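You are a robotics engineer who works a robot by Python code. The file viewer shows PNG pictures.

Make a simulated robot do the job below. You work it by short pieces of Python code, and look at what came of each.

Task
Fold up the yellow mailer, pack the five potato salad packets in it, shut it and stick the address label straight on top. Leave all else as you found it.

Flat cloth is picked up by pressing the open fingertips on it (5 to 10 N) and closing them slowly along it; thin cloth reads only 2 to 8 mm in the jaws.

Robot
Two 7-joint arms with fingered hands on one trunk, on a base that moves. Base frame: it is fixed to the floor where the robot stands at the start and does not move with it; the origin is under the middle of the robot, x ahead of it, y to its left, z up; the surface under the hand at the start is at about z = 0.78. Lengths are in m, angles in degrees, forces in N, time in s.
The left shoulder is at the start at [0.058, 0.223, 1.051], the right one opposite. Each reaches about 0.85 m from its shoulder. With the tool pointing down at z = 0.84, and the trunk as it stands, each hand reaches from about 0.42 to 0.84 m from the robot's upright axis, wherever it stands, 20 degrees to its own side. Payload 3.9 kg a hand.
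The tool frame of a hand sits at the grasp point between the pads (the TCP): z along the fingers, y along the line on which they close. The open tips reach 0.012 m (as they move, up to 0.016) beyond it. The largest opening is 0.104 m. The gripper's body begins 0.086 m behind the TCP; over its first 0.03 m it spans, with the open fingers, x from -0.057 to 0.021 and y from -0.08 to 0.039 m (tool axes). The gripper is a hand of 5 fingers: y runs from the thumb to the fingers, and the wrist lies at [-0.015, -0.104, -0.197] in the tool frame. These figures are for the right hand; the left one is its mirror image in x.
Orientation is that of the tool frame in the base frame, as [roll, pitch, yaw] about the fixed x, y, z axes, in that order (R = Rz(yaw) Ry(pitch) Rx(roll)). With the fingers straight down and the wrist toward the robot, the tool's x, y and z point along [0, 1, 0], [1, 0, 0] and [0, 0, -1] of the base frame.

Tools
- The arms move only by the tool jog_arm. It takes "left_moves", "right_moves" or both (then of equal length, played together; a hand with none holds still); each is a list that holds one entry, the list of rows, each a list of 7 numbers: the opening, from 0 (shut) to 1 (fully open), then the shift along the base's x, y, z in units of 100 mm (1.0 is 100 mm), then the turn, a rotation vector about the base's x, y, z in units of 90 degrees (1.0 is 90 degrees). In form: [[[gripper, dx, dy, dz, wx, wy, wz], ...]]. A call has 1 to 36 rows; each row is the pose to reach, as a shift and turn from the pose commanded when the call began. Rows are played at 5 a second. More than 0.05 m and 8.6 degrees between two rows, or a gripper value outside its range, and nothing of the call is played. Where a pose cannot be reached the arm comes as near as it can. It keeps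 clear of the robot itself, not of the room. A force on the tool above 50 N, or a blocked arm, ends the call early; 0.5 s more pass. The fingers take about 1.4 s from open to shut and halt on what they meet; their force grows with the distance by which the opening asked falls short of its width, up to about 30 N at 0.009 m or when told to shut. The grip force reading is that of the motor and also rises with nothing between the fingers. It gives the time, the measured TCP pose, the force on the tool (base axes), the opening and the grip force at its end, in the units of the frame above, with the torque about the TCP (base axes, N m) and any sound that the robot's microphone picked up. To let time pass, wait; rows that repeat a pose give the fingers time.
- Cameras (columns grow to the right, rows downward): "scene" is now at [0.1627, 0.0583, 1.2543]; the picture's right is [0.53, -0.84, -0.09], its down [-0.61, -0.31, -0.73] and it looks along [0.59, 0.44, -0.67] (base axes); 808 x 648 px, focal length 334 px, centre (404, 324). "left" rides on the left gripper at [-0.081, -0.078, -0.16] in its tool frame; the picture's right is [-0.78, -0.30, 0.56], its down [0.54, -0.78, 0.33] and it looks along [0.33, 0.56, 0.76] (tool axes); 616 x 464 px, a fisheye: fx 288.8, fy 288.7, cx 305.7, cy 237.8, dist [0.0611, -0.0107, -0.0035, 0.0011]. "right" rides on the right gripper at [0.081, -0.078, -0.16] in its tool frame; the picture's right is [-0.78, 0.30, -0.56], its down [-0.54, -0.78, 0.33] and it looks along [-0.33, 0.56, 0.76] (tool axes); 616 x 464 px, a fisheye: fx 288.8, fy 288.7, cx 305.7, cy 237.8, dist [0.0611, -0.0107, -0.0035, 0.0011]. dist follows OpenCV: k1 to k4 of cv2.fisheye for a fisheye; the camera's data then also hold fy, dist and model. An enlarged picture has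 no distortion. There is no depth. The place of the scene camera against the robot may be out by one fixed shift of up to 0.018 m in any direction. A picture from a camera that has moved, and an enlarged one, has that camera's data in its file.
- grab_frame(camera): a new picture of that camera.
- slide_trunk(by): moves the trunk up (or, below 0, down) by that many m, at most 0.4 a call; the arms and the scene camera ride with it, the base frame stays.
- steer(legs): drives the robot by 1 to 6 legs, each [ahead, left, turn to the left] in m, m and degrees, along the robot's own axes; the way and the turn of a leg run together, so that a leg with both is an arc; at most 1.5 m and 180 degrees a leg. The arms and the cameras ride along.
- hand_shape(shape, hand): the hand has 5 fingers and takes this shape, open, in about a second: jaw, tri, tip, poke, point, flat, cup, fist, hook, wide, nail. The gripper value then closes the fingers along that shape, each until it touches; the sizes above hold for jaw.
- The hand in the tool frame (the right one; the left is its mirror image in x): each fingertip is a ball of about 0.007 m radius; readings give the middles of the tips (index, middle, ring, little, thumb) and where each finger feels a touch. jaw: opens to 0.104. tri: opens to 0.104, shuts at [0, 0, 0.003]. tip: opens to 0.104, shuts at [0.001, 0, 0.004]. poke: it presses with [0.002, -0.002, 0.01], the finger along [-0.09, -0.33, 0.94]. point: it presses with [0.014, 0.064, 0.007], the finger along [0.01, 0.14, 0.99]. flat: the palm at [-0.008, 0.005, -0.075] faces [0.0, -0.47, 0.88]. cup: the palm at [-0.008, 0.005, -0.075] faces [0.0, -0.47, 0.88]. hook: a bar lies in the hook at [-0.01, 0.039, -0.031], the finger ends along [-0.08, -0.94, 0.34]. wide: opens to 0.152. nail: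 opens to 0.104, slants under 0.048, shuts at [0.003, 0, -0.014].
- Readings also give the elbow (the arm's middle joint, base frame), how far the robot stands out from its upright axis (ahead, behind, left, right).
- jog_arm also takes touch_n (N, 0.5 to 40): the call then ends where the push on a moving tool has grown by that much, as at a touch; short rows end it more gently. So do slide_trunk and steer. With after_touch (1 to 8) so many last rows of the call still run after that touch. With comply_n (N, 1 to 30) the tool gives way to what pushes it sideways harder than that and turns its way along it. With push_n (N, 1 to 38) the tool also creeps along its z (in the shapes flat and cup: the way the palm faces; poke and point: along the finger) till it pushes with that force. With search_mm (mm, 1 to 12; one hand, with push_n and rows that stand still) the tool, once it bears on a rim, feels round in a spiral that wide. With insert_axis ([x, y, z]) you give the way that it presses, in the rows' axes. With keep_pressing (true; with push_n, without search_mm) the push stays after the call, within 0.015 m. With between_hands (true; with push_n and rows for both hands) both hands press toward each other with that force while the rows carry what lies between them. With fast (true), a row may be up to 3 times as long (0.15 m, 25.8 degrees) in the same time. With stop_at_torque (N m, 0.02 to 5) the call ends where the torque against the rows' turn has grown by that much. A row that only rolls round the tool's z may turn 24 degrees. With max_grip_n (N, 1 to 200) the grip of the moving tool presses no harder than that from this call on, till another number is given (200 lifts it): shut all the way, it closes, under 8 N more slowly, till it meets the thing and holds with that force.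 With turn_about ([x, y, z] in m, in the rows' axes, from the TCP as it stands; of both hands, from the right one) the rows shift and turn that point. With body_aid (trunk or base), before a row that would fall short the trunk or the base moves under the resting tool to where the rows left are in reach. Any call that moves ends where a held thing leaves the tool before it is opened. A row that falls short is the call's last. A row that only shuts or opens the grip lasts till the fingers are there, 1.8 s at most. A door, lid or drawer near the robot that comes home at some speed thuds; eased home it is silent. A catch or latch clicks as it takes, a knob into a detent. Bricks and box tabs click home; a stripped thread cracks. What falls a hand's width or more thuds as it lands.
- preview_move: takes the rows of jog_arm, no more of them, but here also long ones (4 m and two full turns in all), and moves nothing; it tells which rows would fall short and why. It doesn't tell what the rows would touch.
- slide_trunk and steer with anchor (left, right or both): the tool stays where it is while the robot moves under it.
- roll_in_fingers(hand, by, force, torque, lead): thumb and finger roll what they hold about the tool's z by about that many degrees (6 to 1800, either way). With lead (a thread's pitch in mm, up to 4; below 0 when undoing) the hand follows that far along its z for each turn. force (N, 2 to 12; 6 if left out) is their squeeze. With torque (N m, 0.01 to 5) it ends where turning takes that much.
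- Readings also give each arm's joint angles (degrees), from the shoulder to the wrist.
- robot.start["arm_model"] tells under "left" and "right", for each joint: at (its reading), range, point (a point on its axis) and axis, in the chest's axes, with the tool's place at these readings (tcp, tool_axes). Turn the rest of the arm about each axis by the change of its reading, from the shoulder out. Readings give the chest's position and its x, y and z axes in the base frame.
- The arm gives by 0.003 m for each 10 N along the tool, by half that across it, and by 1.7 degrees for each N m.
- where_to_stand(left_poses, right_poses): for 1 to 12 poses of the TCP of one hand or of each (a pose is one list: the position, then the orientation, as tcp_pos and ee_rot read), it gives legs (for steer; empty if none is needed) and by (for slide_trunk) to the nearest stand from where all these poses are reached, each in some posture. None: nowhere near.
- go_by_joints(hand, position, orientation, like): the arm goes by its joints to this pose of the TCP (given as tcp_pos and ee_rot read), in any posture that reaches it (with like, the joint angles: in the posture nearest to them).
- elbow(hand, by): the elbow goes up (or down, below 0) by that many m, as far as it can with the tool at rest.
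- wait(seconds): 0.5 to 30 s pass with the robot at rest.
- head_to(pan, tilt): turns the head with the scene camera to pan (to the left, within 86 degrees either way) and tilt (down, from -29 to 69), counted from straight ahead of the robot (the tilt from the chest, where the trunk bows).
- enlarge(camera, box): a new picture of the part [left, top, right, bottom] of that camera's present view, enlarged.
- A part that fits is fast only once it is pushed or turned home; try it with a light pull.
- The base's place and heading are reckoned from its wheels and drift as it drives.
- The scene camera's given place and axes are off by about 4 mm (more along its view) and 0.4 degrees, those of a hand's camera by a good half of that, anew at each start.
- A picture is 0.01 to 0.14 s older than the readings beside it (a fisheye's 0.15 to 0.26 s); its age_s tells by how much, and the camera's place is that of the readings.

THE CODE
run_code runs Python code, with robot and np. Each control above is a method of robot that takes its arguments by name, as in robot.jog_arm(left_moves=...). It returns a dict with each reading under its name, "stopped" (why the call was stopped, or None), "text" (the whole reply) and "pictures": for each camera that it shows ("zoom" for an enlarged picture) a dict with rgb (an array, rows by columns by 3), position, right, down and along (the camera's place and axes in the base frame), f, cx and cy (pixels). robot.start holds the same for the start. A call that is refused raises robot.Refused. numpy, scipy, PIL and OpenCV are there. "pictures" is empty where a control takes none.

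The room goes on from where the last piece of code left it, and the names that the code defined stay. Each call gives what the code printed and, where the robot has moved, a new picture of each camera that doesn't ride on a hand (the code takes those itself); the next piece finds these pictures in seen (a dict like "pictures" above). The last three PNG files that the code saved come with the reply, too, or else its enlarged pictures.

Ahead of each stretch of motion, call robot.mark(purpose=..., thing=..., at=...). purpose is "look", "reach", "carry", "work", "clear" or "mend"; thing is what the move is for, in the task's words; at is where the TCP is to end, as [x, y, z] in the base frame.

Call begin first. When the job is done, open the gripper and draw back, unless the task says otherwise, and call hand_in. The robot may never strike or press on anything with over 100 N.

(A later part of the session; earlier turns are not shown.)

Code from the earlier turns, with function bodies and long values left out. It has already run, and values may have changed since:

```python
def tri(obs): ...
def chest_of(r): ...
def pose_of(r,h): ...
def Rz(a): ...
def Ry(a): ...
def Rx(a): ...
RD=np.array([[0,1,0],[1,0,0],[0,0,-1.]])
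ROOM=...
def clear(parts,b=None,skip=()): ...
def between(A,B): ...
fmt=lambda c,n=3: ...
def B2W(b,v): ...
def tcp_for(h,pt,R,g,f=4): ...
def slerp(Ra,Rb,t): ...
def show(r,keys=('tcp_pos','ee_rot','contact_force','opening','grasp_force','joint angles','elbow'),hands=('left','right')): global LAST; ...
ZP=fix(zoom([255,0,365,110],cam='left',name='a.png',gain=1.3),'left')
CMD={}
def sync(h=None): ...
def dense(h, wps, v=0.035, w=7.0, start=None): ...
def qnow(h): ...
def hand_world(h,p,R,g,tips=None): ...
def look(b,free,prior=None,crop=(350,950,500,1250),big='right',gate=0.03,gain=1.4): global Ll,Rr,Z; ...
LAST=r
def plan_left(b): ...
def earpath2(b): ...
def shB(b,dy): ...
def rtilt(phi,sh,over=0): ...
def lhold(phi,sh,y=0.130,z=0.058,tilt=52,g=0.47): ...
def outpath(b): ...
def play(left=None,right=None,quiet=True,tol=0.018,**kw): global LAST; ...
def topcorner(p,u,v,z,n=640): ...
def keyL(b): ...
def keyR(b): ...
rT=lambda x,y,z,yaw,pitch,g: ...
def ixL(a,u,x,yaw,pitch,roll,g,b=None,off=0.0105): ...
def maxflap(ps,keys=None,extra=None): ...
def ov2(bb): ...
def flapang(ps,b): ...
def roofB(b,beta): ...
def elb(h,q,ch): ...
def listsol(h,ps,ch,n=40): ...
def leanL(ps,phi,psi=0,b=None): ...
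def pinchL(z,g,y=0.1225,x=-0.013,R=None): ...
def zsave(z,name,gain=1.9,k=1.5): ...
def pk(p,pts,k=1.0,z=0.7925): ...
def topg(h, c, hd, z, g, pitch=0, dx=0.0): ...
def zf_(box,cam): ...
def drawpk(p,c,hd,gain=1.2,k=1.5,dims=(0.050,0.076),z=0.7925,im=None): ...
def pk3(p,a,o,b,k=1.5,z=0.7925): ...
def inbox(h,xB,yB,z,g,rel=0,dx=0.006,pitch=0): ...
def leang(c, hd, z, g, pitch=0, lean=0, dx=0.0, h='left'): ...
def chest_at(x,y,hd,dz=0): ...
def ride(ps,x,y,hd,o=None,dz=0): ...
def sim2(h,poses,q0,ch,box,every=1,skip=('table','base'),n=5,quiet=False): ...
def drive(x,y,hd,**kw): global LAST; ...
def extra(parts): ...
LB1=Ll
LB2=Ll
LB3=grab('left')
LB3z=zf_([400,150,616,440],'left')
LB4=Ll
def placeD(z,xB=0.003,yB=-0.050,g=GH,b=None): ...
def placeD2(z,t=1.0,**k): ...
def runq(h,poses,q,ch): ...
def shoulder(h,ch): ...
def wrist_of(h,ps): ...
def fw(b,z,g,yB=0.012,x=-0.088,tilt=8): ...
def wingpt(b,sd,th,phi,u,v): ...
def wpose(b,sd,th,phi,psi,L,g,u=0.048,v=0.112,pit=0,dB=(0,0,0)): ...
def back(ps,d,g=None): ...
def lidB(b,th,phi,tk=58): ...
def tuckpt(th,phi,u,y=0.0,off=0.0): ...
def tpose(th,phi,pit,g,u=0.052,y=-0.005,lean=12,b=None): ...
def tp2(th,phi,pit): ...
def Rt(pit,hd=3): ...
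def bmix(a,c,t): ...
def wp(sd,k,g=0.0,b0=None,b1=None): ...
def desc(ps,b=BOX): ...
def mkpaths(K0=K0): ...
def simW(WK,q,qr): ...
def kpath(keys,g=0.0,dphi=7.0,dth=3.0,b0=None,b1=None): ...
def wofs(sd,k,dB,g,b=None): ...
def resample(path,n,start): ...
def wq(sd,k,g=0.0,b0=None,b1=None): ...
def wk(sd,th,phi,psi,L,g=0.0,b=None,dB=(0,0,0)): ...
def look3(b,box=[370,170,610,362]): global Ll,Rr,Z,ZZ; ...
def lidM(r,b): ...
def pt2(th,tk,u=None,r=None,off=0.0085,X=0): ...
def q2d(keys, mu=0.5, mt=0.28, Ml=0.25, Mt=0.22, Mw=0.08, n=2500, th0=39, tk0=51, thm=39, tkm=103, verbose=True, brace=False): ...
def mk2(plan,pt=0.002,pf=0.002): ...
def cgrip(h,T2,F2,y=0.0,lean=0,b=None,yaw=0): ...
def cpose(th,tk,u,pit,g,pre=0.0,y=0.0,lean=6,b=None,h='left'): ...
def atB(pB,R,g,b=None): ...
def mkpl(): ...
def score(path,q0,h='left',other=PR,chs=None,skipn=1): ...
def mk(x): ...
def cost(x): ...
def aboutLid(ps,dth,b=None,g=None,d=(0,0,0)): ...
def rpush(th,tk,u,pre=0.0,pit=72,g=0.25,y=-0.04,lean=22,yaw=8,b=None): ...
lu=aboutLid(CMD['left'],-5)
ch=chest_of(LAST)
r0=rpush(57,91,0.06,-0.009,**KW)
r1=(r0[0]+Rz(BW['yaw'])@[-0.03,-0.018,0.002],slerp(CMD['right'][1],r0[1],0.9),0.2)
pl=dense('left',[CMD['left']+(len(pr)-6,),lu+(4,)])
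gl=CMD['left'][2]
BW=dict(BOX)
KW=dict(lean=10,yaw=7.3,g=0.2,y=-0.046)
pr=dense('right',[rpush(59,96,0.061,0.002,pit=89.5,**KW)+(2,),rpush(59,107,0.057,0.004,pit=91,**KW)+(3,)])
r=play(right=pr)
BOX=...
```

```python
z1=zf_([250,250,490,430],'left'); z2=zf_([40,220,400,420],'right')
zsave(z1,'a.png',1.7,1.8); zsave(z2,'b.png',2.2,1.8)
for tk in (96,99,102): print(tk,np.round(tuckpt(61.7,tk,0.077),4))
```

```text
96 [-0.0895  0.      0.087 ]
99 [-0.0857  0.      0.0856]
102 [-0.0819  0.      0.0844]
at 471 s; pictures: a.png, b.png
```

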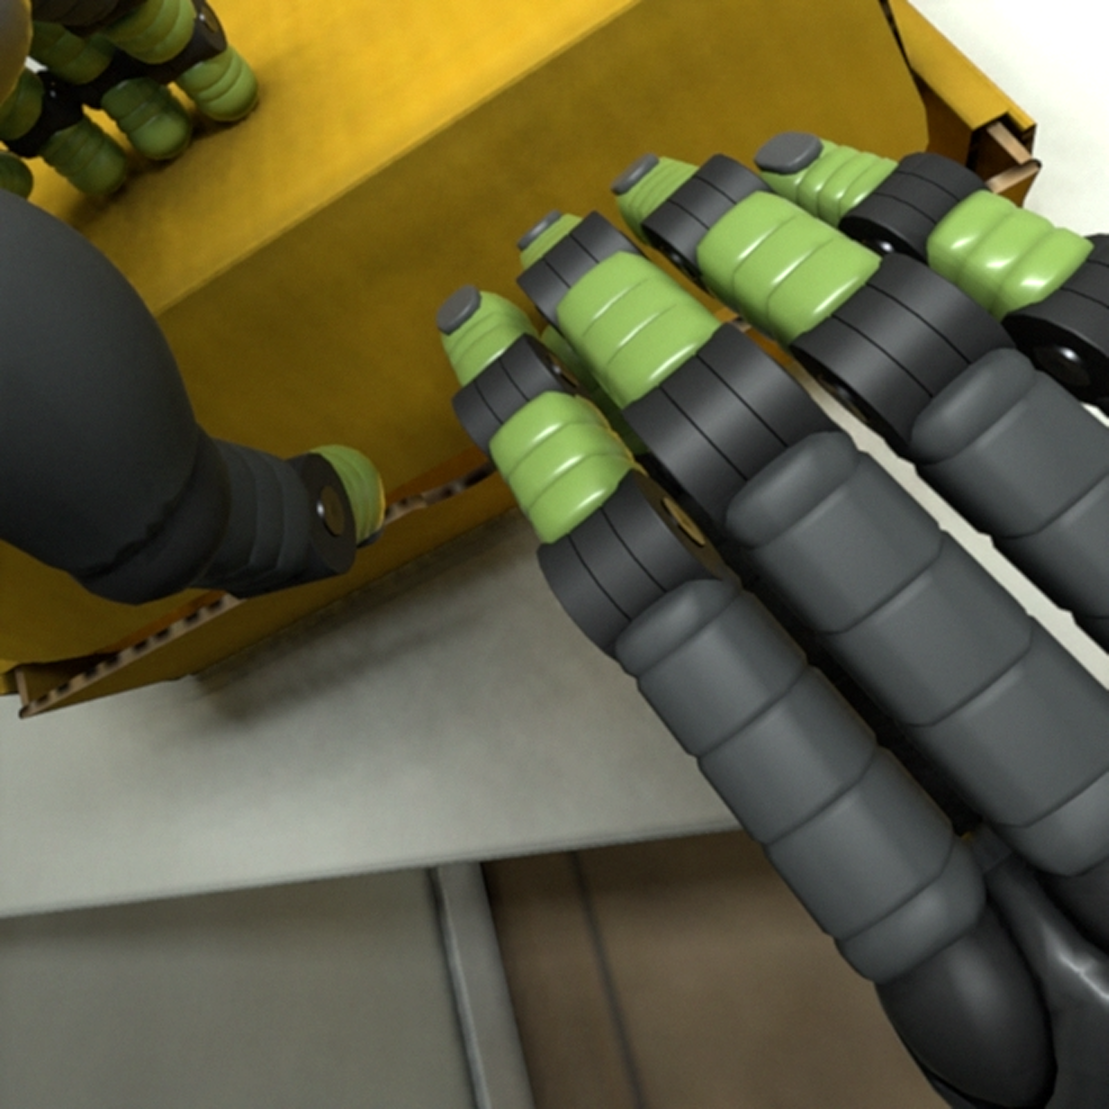

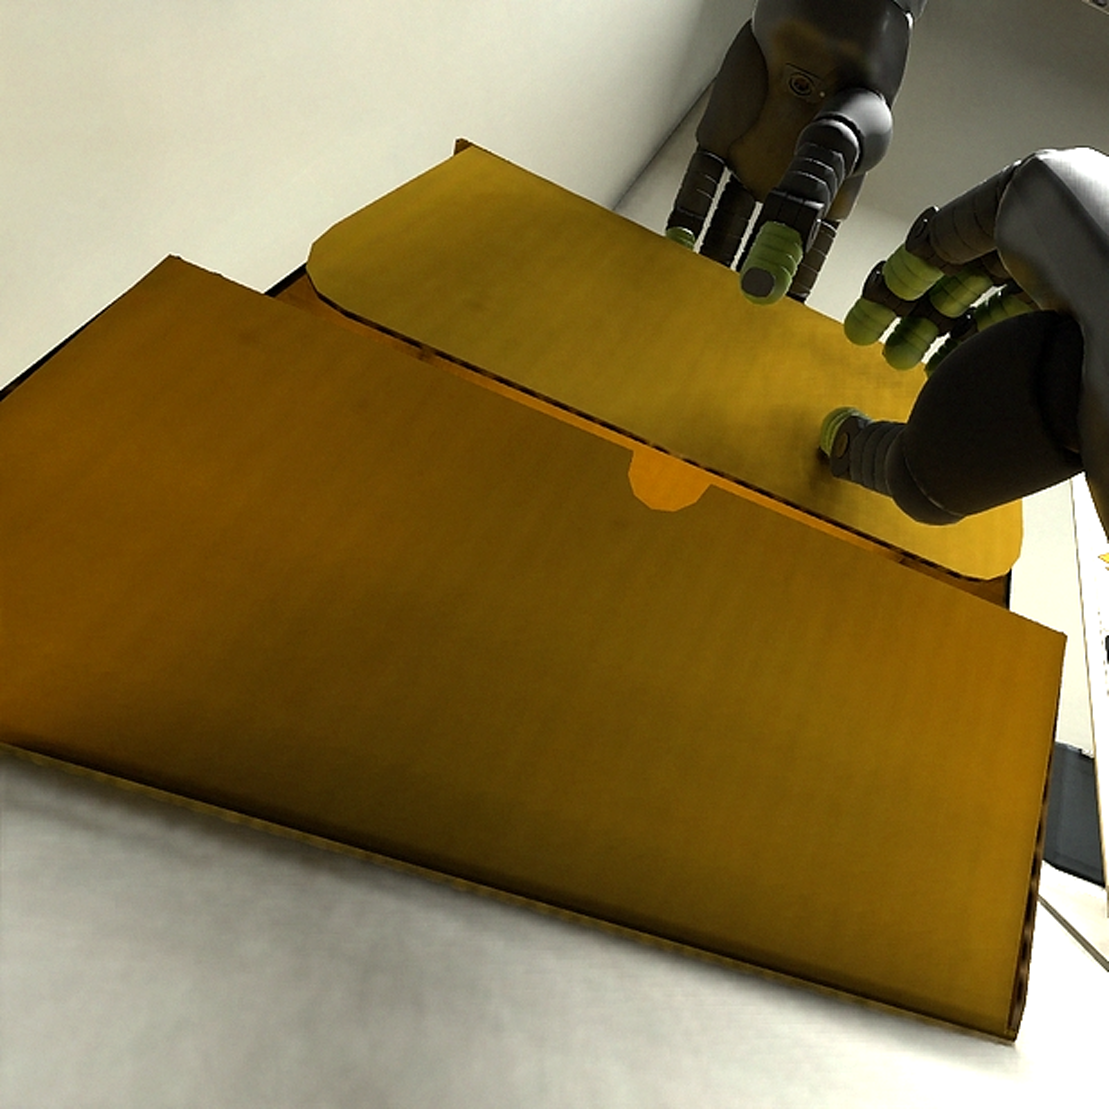

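```python
BW=dict(BOX); gl=0.70
cl=(pose_of(LAST,'left')[0],CMD['left'][1],CMD['left'][2]); cr=CMD['right']
print(np.round((CMD['left'][0]-cl[0])*1000,1))
def shB(ps,d,g=None,b=None): return (ps[0]+Rz((b or BW)['yaw'])@np.array(d,float),ps[1],ps[2] if g is None else g)
cl=CMD['left']
pl=[cl,aboutLid(cl,1.5,d=(-0.0005,0,0)),aboutLid(cl,4,d=(-0.001,0,0)),aboutLid(cl,6.5,d=(-0.001,0,0)),aboutLid(cl,9,d=(-0.001,0,0))]
pr=[shB(cr,(0.003,0,0)),shB(cr,(0.004,0,-0.002)),shB(cr,(0.0035,0,-0.005)),shB(cr,(0.003,0,-0.008)),shB(cr,(0.002,0,-0.010))]
print(between(hand_world('right',*pr[-1]),hand_world('left',*pl[-1])), fmt(clear(hand_world('right',*pr[-1]),dict(BW,lid=70,tuck=99)),4), fmt(clear(hand_world('left',*pl[-1]),dict(BW,lid=70,tuck=99)),6))
robot.mark(purpose='work',thing='yellow mailer (lower lid, tuck flap inside)',at=[float(v) for v in pl[-1][0]])
r=play(left=pl,right=pr,touch_n=12); show(r)
BOX=look(dict(BW,lid=69,tuck=99),['x','y','yaw','lid','tuck'],prior={'lid':10},crop=(200,800,600,1350),big='right',gate=0.012); print(BOX)
print('tuck tip',np.round(tuckpt(BOX['lid'],BOX['tuck'],0.077),4))
```

```text
[-0.8  0.1 -1.2]
(np.float64(0.021005323663001868), 'idx', 'thumb') thumb/tuck:-0 thumb/F:1 mid/tuck:4 ring/tuck:5 mid/lid:-6 idx/lid:-5 ring/lid:-2 lit/lid:11 thumb/tuck:22 thumb/F:25
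t 473.4 stopped: None
  left tcp_pos [0.4718, 0.4719, 0.9059] ee_rot [168.6, 2.3, 100.2] contact [2.2, 0.8, 2.3] opening 0.0657 grasp_f 0.0 joint a [55.7, 19.9, -54.1, 94.9, 11.7, -87.0, 62.0] elbow [0.1598, 0.7034, 0.9821]
  right tcp_pos [0.4583, 0.4254, 0.9022] ee_rot [89.1, 0.3, 117.2] contact [0.2, -0.2, 0.1] opening 0.0218 grasp_f 0.0 joint a [40.9, 11.0, -73.2, 61.4, -116.8, -61.7, 154.7] elbow [0.1019, 0.1157, 0.9068]
  > left_touch: [-, [0.0114, 0.0394, 0.0122], -, -, -]
  > left joints allow a turn about the tool's z of: [150.0, -80.0]
  > right joints allow a turn about the tool's z of: [90.0, -270.0]
sfit {'x': '0.5366±0.8', 'y': '0.4876±0.8', 'yaw': '14.3±0.6', 'lid': '71.3±0.5', 'tuck': '93.5±3.3'} n [21, 121, 169] med 0.6 in2mm 88%
left [[-0.027, -0.008, 0.127], [-0.025, 0.009, 0.126], [-0.024, 0.026, 0.13], [-0.024, 0.042, 0.141], [-0.106, 0.002, 0.111]]
right [[-0.088, -0.035, 0.138], [-0.086, -0.052, 0.138], [-0.086, -0.067, 0.137], [-0.094, -0.085, 0.14], [-0.088, -0.041, 0.1]]
{'x': 0.5366, 'y': 0.4876, 'yaw': 14.3, 'F': 85.0, 'z': 0.783, 'B': 89, 'lid': 71.3, 'wL': 87, 'sR': 90, 'iR': 90, 'FR': 90, 'BR': 90, 'oR': 90, 'FL': 90, 'BL': 90, 'oL': 90, 'sL': 90, 'iL': 90, 'tuck': 93.5, 'wR': 87}
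tuck tip [-0.0913  0.      0.059 ]
at 473 s; pictures: scene, a.png, b.png
```

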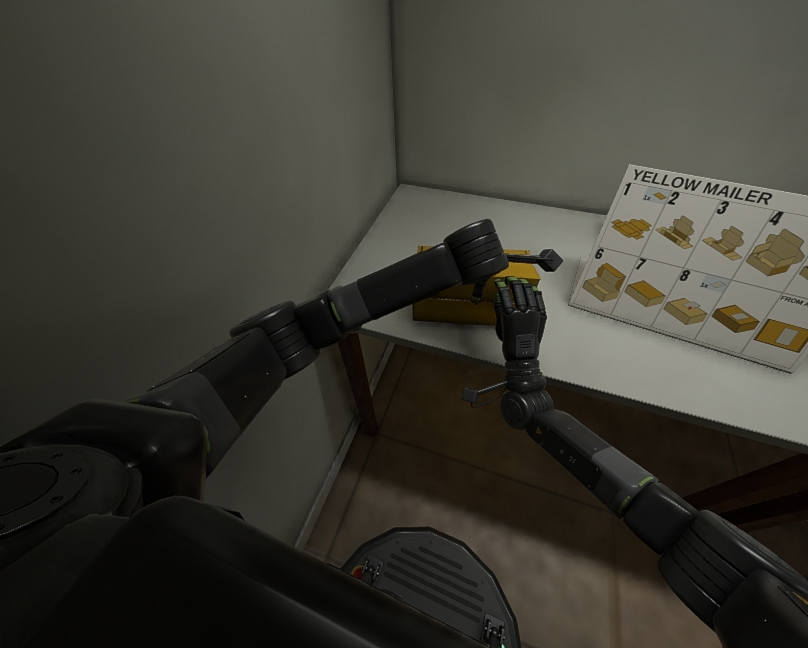

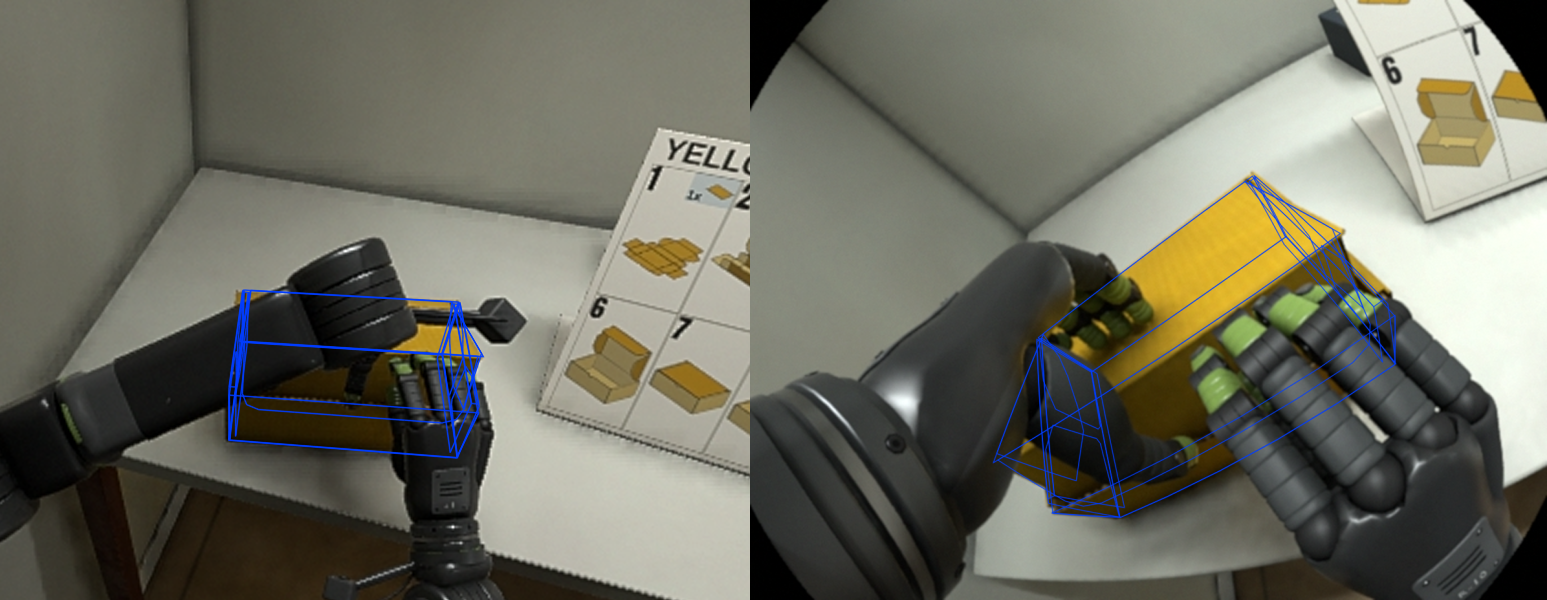

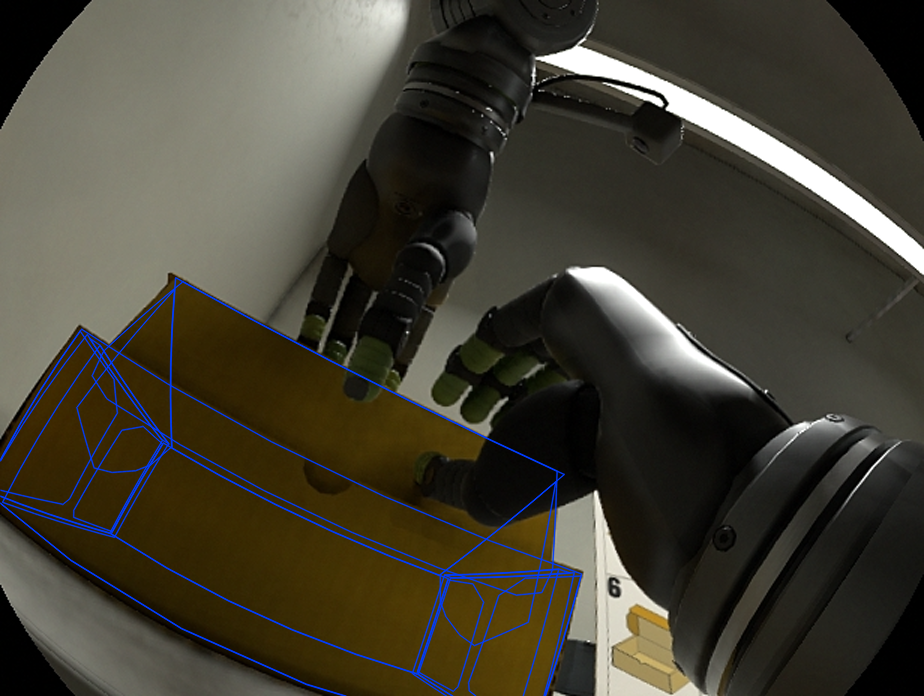

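```python
BW=dict(BOX); cl=CMD['left']; cr=CMD['right']
def lpress(th,s,pit,g,off=0.0095,y=0.009,b=None):
    b=b or BW; F2=pt2(th,0,r=0.163-s,off=off); R=Rz(10.2)@Ry(-pit)@Rx(-2.3)@RD
    return (tcp_for('left',B2W(b,np.array([F2[0],y,F2[1]])),R,g,1),R,g)
g=cl[2]; print(np.round(lpress(71.3,0.117,11.4,g)[0]-cl[0],4))
pl=dense('left',[cl+(2,),lpress(77,0.118,13,g)+(3,),lpress(84,0.119,14,g)+(3,)])
e=(cr[0]+[-0.085,-0.075,0.035],slerp(cr[1],Rz(35)@Ry(-45)@RD,0.55),0.2)
pr=dense('right',[shB(cr,(-0.025,-0.006,0.003))+(2,),e+(6,)])
ch=chest_of(LAST); qr=sim2('right',pr,qnow('right'),ch,BW,every=4,skip=('base',)); sim2('left',[lpress(90,0.12,15,g)],qnow('left'),ch,dict(BW,lid=90,tuck=90))
print([round(between(hand_world('left',*a),hand_world('right',*c))[0]*1000) for a,c in zip(pl,pr)])
robot.mark(purpose='work',thing='yellow mailer (press lid shut)',at=[float(v) for v in lpress(90,0.12,15,g)[0]])
r=play(left=pl,right=pr); show(r)
if not r['stopped'] and r['left_contact_force'][2]<10:
    r=play(left=dense('left',[lpress(94,0.12,15,g)+(5,)]),touch_n=10); show(r)
BOX=look(dict(BW,lid=89,tuck=91),['x','y','yaw','lid'],prior={'lid':10},crop=(200,800,600,1350),big='right',gate=0.012); print(BOX)
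```

```text
[0.002  0.001  0.0025]
0 [0.447 0.419 0.904] e0 [  40   13  -73   65 -117  -61  153] m19 el [0.1  0.1  0.91] thumb/tuck:13 thumb/F:14 mid/tuck:21 ring/tuck:21 mid/lid:21
4 [0.404 0.381 0.921] e0 [  33   28  -67   94 -102  -42  136] m36 el [0.05 0.02 0.91] thumb/F:67 mid/tuck:70 ring/tuck:70 ring/lid:70 mid/lid:70
7 [0.373 0.35  0.937] e0 [ 29  38 -60 112 -71 -29 109] m32 el [ 0.02 -0.03  0.93] ring/lid:106 ring/tuck:106 mid/lid:107 mid/tuck:107 idx/tuck:112
   worst thumb/tuck:13@0 thumb/F:14@0 mid/lid:21@0 wrist/table:39@0 lit/wR:47@0 lit/sR:63@0
0 [0.461 0.469 0.867] e0 [ 51  22 -57  96   5 -81  66] m34 el [0.14 0.71 0.96] mid/lid:-1 idx/lid:0 ring/lid:3 lit/lid:18 thumb/F:19
   worst mid/lid:-1@0 thumb/F:19@0 thumb/tuck:30@0 fore/wall:58@0 lit/wL:71@0 lit/iL:74@0
[23, 26, 32, 40, 50, 40, 28, 19]
t 476.1 stopped: None
  left tcp_pos [0.4637, 0.4697, 0.8811] ee_rot [165.6, 2.2, 99.8] contact [0.4, 1.9, 3.1] opening 0.0657 grasp_f 0.1 joint a [52.0, 20.8, -56.0, 96.2, 6.5, -83.4, 64.5] elbow [0.1479, 0.7067, 0.9682]
  right tcp_pos [0.3748, 0.3519, 0.9361] ee_rot [114.1, 0.6, 121.4] contact [-0.1, 0.7, 0.5] opening 0.0218 grasp_f 0.1 joint a [30.1, 38.6, -60.9, 112.1, -72.1, -30.3, 110.1] elbow [0.0284, -0.0317, 0.9325]
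  > left_touch: [-, [0.0149, 0.04, 0.0132], -, -, -]
  > left joints allow a turn about the tool's z of: [170.0, -80.0]
  > right joints allow a turn about the tool's z of: [110.0, -130.0]
  [left is [-0. -2.  3.] mm off its aim]
t 477.7 stopped: None
  left tcp_pos [0.4604, 0.4671, 0.8623] ee_rot [164.2, 1.9, 99.6] contact [0.6, 0.2, 7.9] opening 0.0664 grasp_f 0.1 joint a [49.7, 20.9, -57.3, 96.0, 2.9, -81.2, 66.1] elbow [0.1352, 0.7043, 0.9569]
  right tcp_pos [0.3724, 0.3522, 0.9359] ee_rot [114.0, 0.7, 121.4] contact [-0.2, 0.3, 0.8] opening 0.0218 grasp_f 0.1 joint a [30.1, 38.6, -60.9, 112.0, -72.2, -30.3, 110.1] elbow [0.0284, -0.0317, 0.9325]
  > left_touch: [-, [0.0151, 0.0421, 0.0114], -, -, -]
  > left joints allow a turn about the tool's z of: [180.0, -90.0]
sfit {'x': '0.5362±1.4', 'y': '0.4868±0.8', 'yaw': '15.7±0.6', 'lid': '95.2±0.5'} n [61, 126, 151] med 1.0 in2mm 72%
left [[-0.04, -0.009, 0.086], [-0.036, 0.008, 0.088], [-0.035, 0.025, 0.09], [-0.036, 0.041, 0.101], [-0.116, 0.004, 0.064]]
right [[-0.184, -0.077, 0.168], [-0.181, -0.094, 0.169], [-0.18, -0.109, 0.17], [-0.185, -0.127, 0.177], [-0.199, -0.087, 0.135]]
{'x': 0.5362, 'y': 0.4868, 'yaw': 15.7, 'F': 85.0, 'z': 0.783, 'B': 89, 'lid': 95.2, 'wL': 87, 'sR': 90, 'iR': 90, 'FR': 90, 'BR': 90, 'oR': 90, 'FL': 90, 'BL': 90, 'oL': 90, 'sL': 90, 'iL': 90, 'tuck': 91, 'wR': 87}
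at 478 s; pictures: scene, a.png, b.png
```

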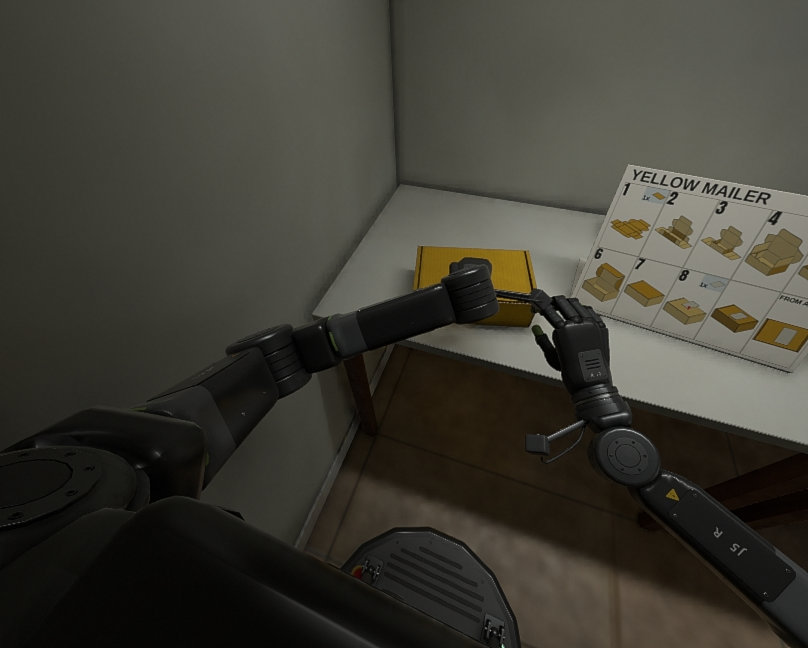

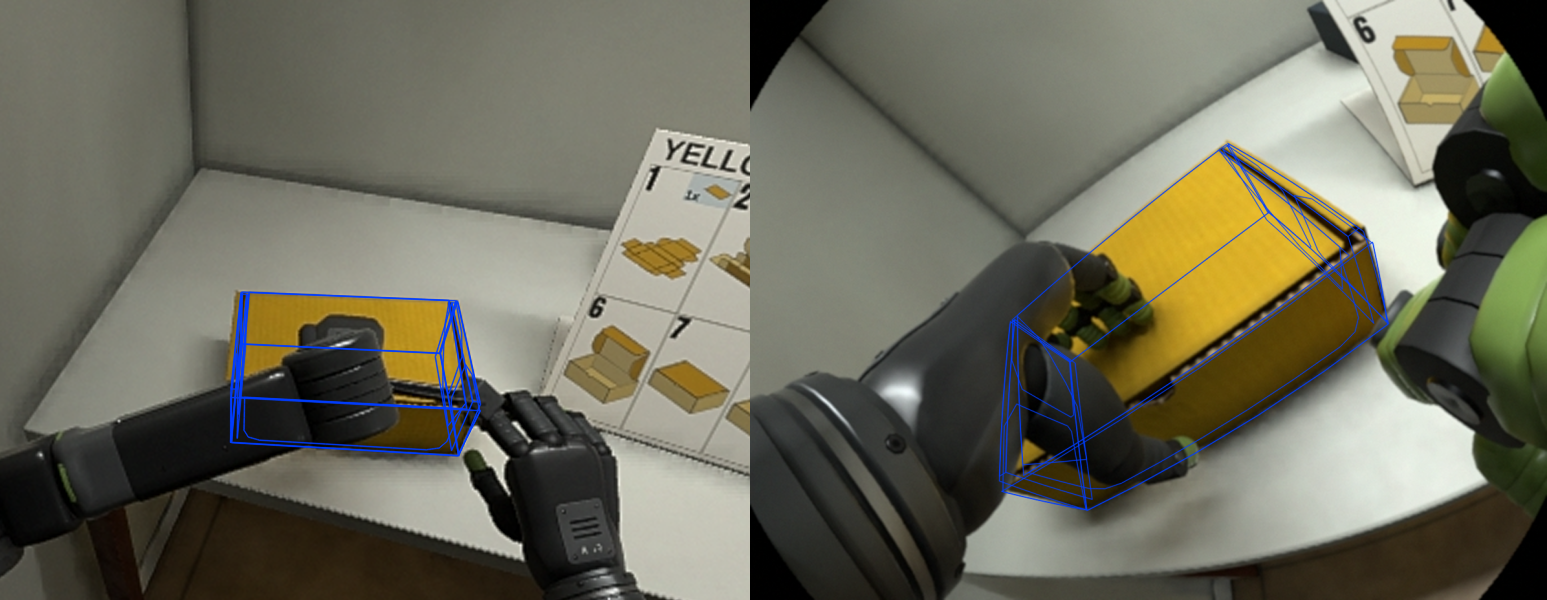

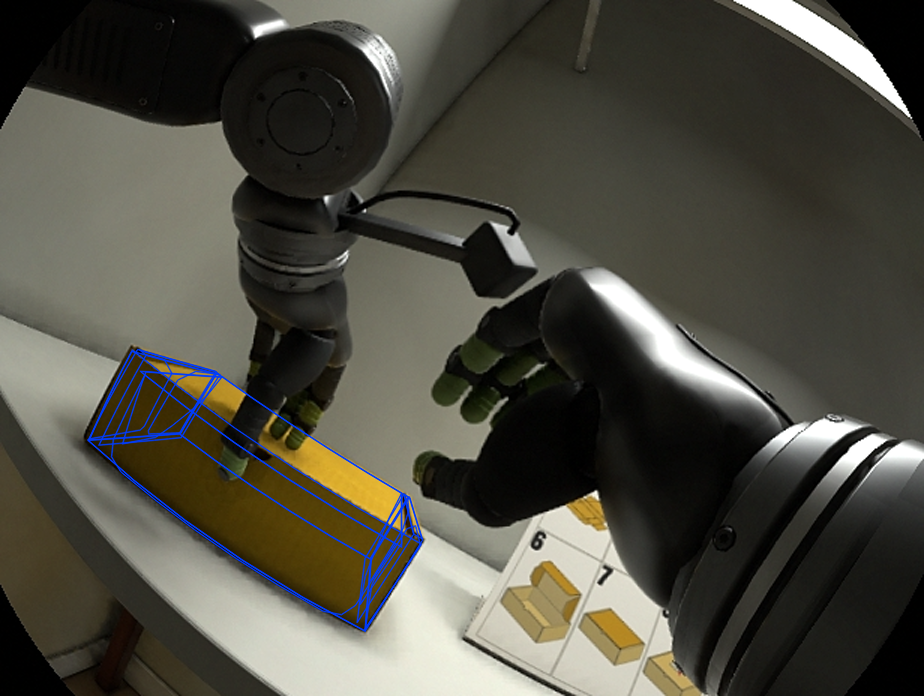

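```python
for n in ['LB1','LB1z','LB2','LB3','LB3z','LB4','ZP']:
    p=globals()[n]; print(n,p['rgb'].shape,np.round(p['position'],3),np.round(p['along'],2),round(p['f']),p.get('rd',{}).get('robot x, y, heading'))
zsave(LB2,'a.png',1.3,1.5); zsave(LB3z,'b.png',1.3,1.5); zsave(LB4,'c.png',1.3,1.5)
```

```text
LB1 (464, 616, 3) [0.85  0.311 1.112] [ 0.57  0.26 -0.78] 289 [0.1994, 0.1859, -0.6]
LB1z (616, 616, 3) [0.85  0.311 1.112] [ 0.57  0.26 -0.78] 269 [0.1994, 0.1859, -0.6]
LB2 (464, 616, 3) [0.851 0.227 1.005] [ 0.56  0.27 -0.78] 289 [0.1994, 0.1859, -0.6]
LB3 (464, 616, 3) [0.855 0.22  0.967] [ 0.55  0.28 -0.79] 289 [0.1994, 0.1859, -0.6]
LB3z (616, 616, 3) [0.855 0.22  0.967] [ 0.55  0.28 -0.79] 234 [0.1994, 0.1859, -0.6]
LB4 (464, 616, 3) [0.853 0.221 0.97 ] [ 0.55  0.28 -0.79] 289 [0.1994, 0.1859, -0.6]
ZP (616, 616, 3) [0.412 0.558 1.09 ] [ 0.65 -0.05 -0.76] 1077 None
at 478 s; pictures: a.png, b.png, c.png
```

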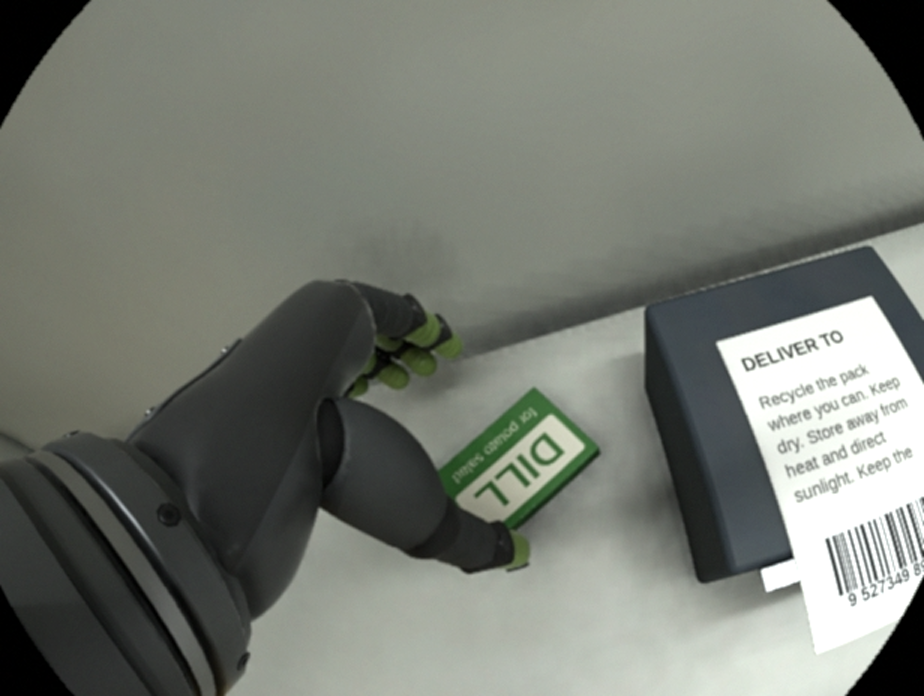

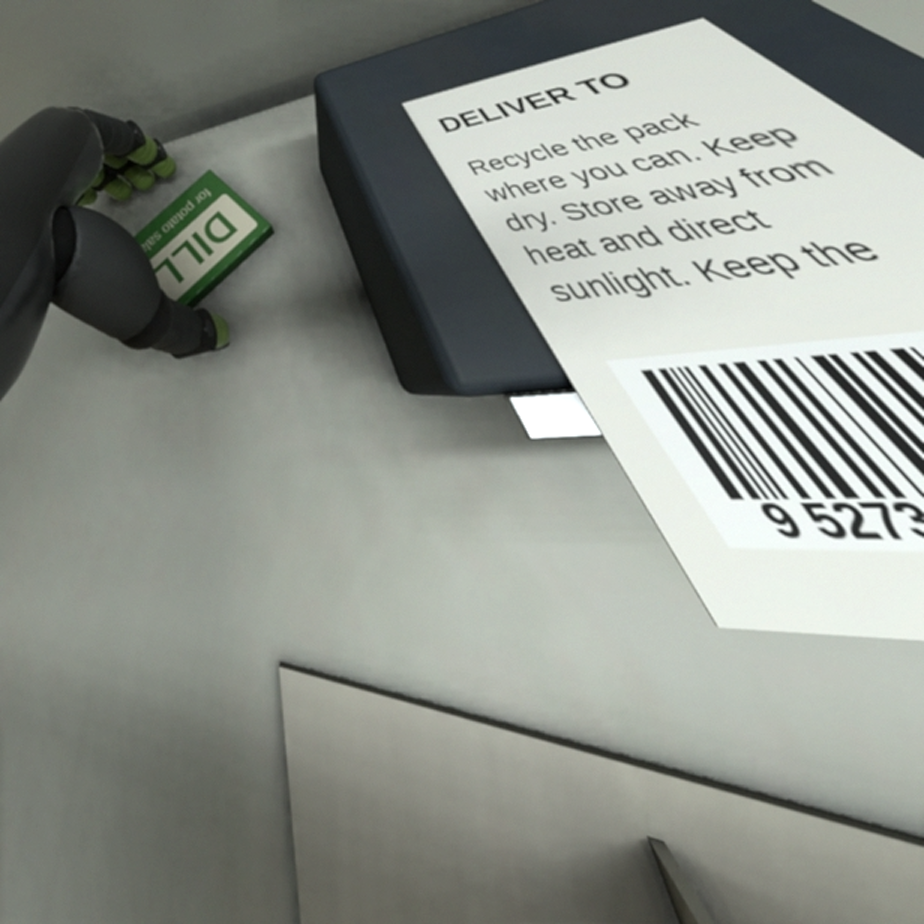

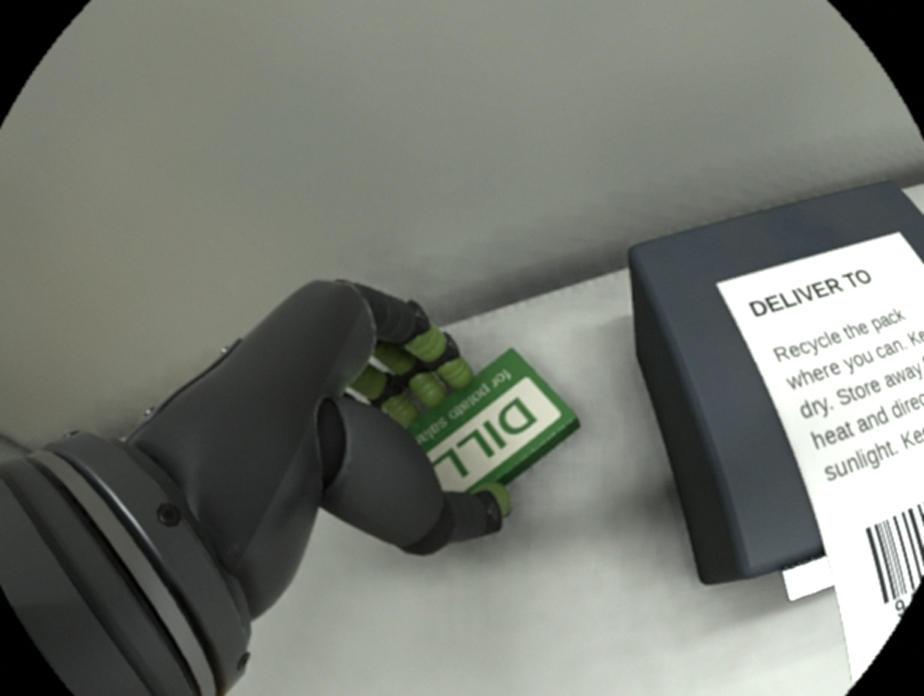

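```python
zsave(LB1,'a.png',1.3,1.5); zsave(LB3,'b.png',1.3,1.5); zsave(ZP,'c.png',1.5,1.5)
```

```text
at 478 s; pictures: a.png, b.png, c.png
```

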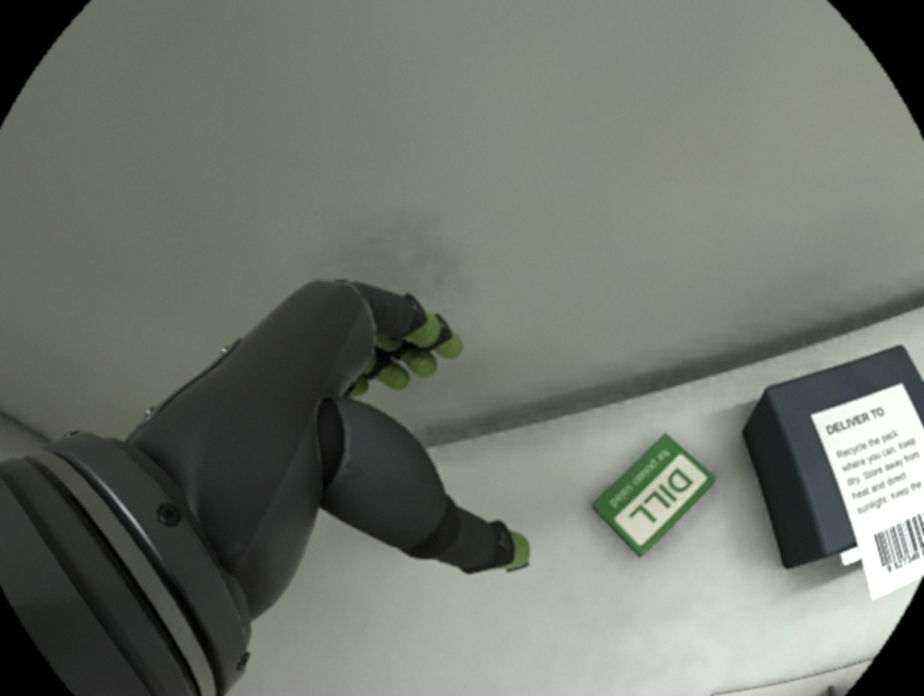

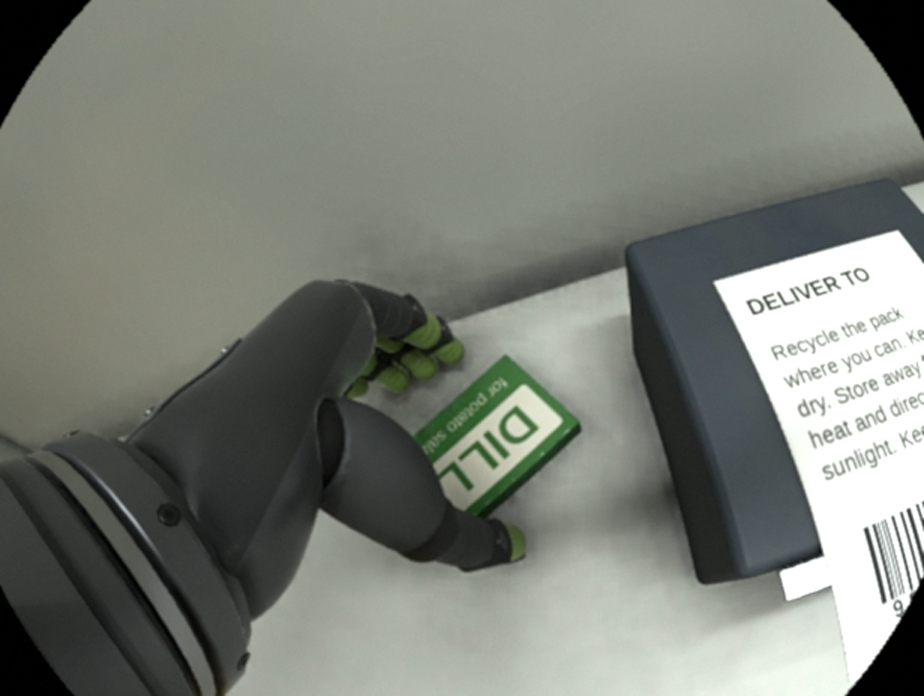

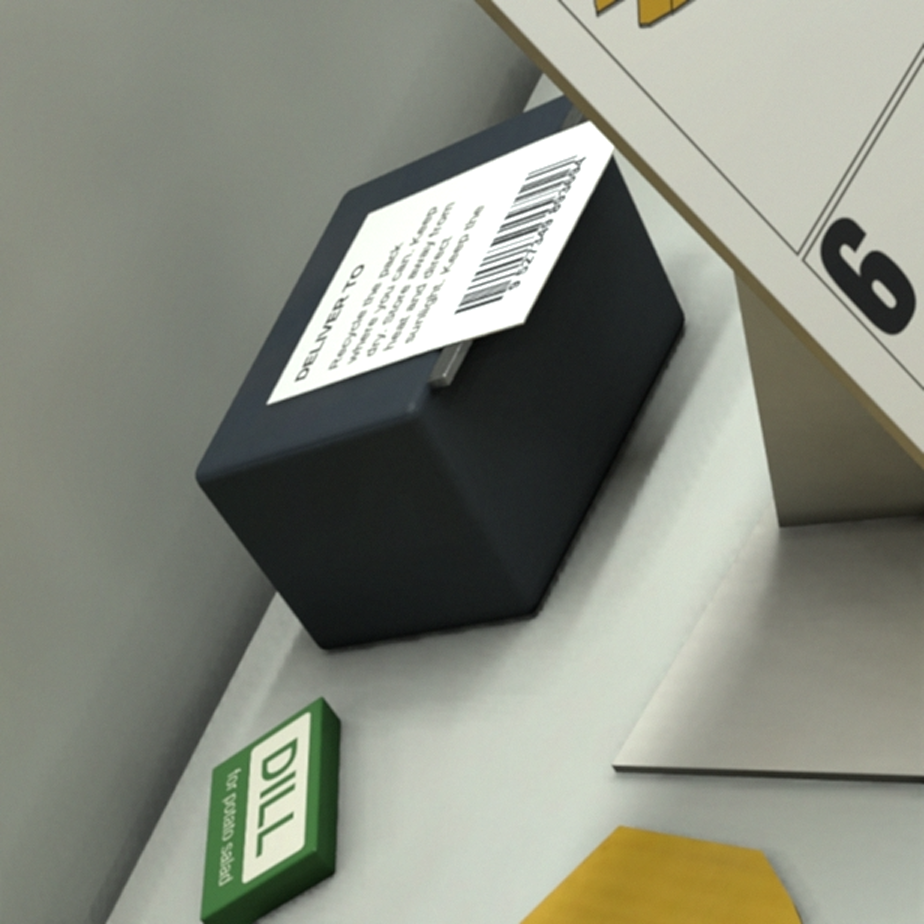

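```python
def o15(p,u,v): return (p,(u+0.5)/1.5-0.5,(v+0.5)/1.5-0.5)
PTS={'FL':[(LB1,811,415),(LB2,717,341),(LB3,713,281),(LB3z,402,102),(ZP,267,403)],
     'FR':[(LB1,902,385),(LB2,872,296),(LB3,898,230),(LB3z,703,18),(ZP,369,213)],
     'NL':[(LB1,873,599),(LB2,818,653),(LB3z,719,627),(ZP,525,323)],
     'lipL':[(LB1,844,565),(LB2,767,590),(LB3,787,600),(LB3z,531,438),(ZP,446,384)],
     'dTopFarL':[(LB1,765,389),(LB2,646,308),(LB3,626,248),(LB3z,316,79),(ZP,197,476)],
     'dTopNearL':[(LB1,823,556),(LB2,733,573),(LB3,745,574),(LB3z,461,391),(ZP,414,408)],
     'dBotNearL':[(LB1,785,567),(LB2,702,582),(LB3,702,583),(LB3z,409,391),(ZP,535,614)]}
LP={}
for k,o_ in PTS.items():
    X,e=tri([o15(*a) for a in o_[:-1]]); X2,e2=tri([o15(*a) for a in o_]); LP[k]=X
    print(k,np.round(X,4),[list(v) for v in e],'| with ZP',np.round(X2,4),list(e2[-1]))
print(np.linalg.norm(LP['FL']-LP['FR']),np.linalg.norm(LP['FL']-LP['NL']),np.degrees(np.arctan2(*(LP['FL']-LP['NL'])[[1,0]])))
print(ROOM)
```

```text
FL [0.9319 0.1764 0.8614] [[np.float64(-0.9), np.float64(0.4)], [np.float64(-1.5), np.float64(1.8)], [np.float64(2.0), np.float64(-1.8)], [np.float64(1.9), np.float64(-1.6)]] | with ZP [0.9365 0.1756 0.8552] [np.float64(10.7), np.float64(-15.5)]
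FR [0.9344 0.1007 0.8592] [[np.float64(-2.0), np.float64(-0.5)], [np.float64(-0.5), np.float64(1.6)], [np.float64(2.1), np.float64(-0.6)], [np.float64(6.1), np.float64(-2.2)]] | with ZP [0.9341 0.1045 0.8605] [np.float64(6.8), np.float64(-21.0)]
NL [0.8201 0.1709 0.8563] [[np.float64(-1.9), np.float64(-0.8)], [np.float64(-0.7), np.float64(1.9)], [np.float64(14.1), np.float64(5.1)]] | with ZP [0.8215 0.1732 0.8561] [np.float64(8.2), np.float64(-20.9)]
lipL [0.8448 0.1859 0.8618] [[np.float64(-1.1), np.float64(-1.6)], [np.float64(-2.1), np.float64(2.1)], [np.float64(2.7), np.float64(0.7)], [np.float64(4.4), np.float64(1.7)]] | with ZP [0.8455 0.1854 0.8544] [np.float64(10.7), np.float64(-22.2)]
dTopFarL [0.9583 0.1964 0.8557] [[np.float64(-0.8), np.float64(0.5)], [np.float64(-0.9), np.float64(1.8)], [np.float64(1.6), np.float64(-1.0)], [np.float64(0.9), np.float64(-2.2)]] | with ZP [0.9633 0.1967 0.8506] [np.float64(11.4), np.float64(-11.1)]
dTopNearL [0.853  0.1926 0.8531] [[np.float64(-0.4), np.float64(-1.2)], [np.float64(-0.8), np.float64(1.1)], [np.float64(1.1), np.float64(0.9)], [np.float64(1.2), np.float64(1.0)]] | with ZP [0.8539 0.1945 0.8539] [np.float64(9.9), np.float64(-16.2)]
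dBotNearL [0.8534 0.1939 0.7913] [[np.float64(-0.0), np.float64(-0.4)], [np.float64(-1.6), np.float64(0.8)], [np.float64(1.3), np.float64(-0.3)], [np.float64(0.7), np.float64(0.1)]] | with ZP [0.8545 0.1937 0.7805] [np.float64(11.4), np.float64(-16.1)]
0.07570535239504425 0.1120572536883341 2.8220739806653508
{'card': [array([0.588 , 0.275 , 0.7862]), array([ 0.5588, -0.1323,  0.7862]), array([0.729, 0.264, 1.049])], 'wall': (0.815, 0.076), 'edge': (np.float64(0.3936841174066762), np.float64(-0.05796236520041845))}
at 478 s; pictures: none, as the robot has not moved
```

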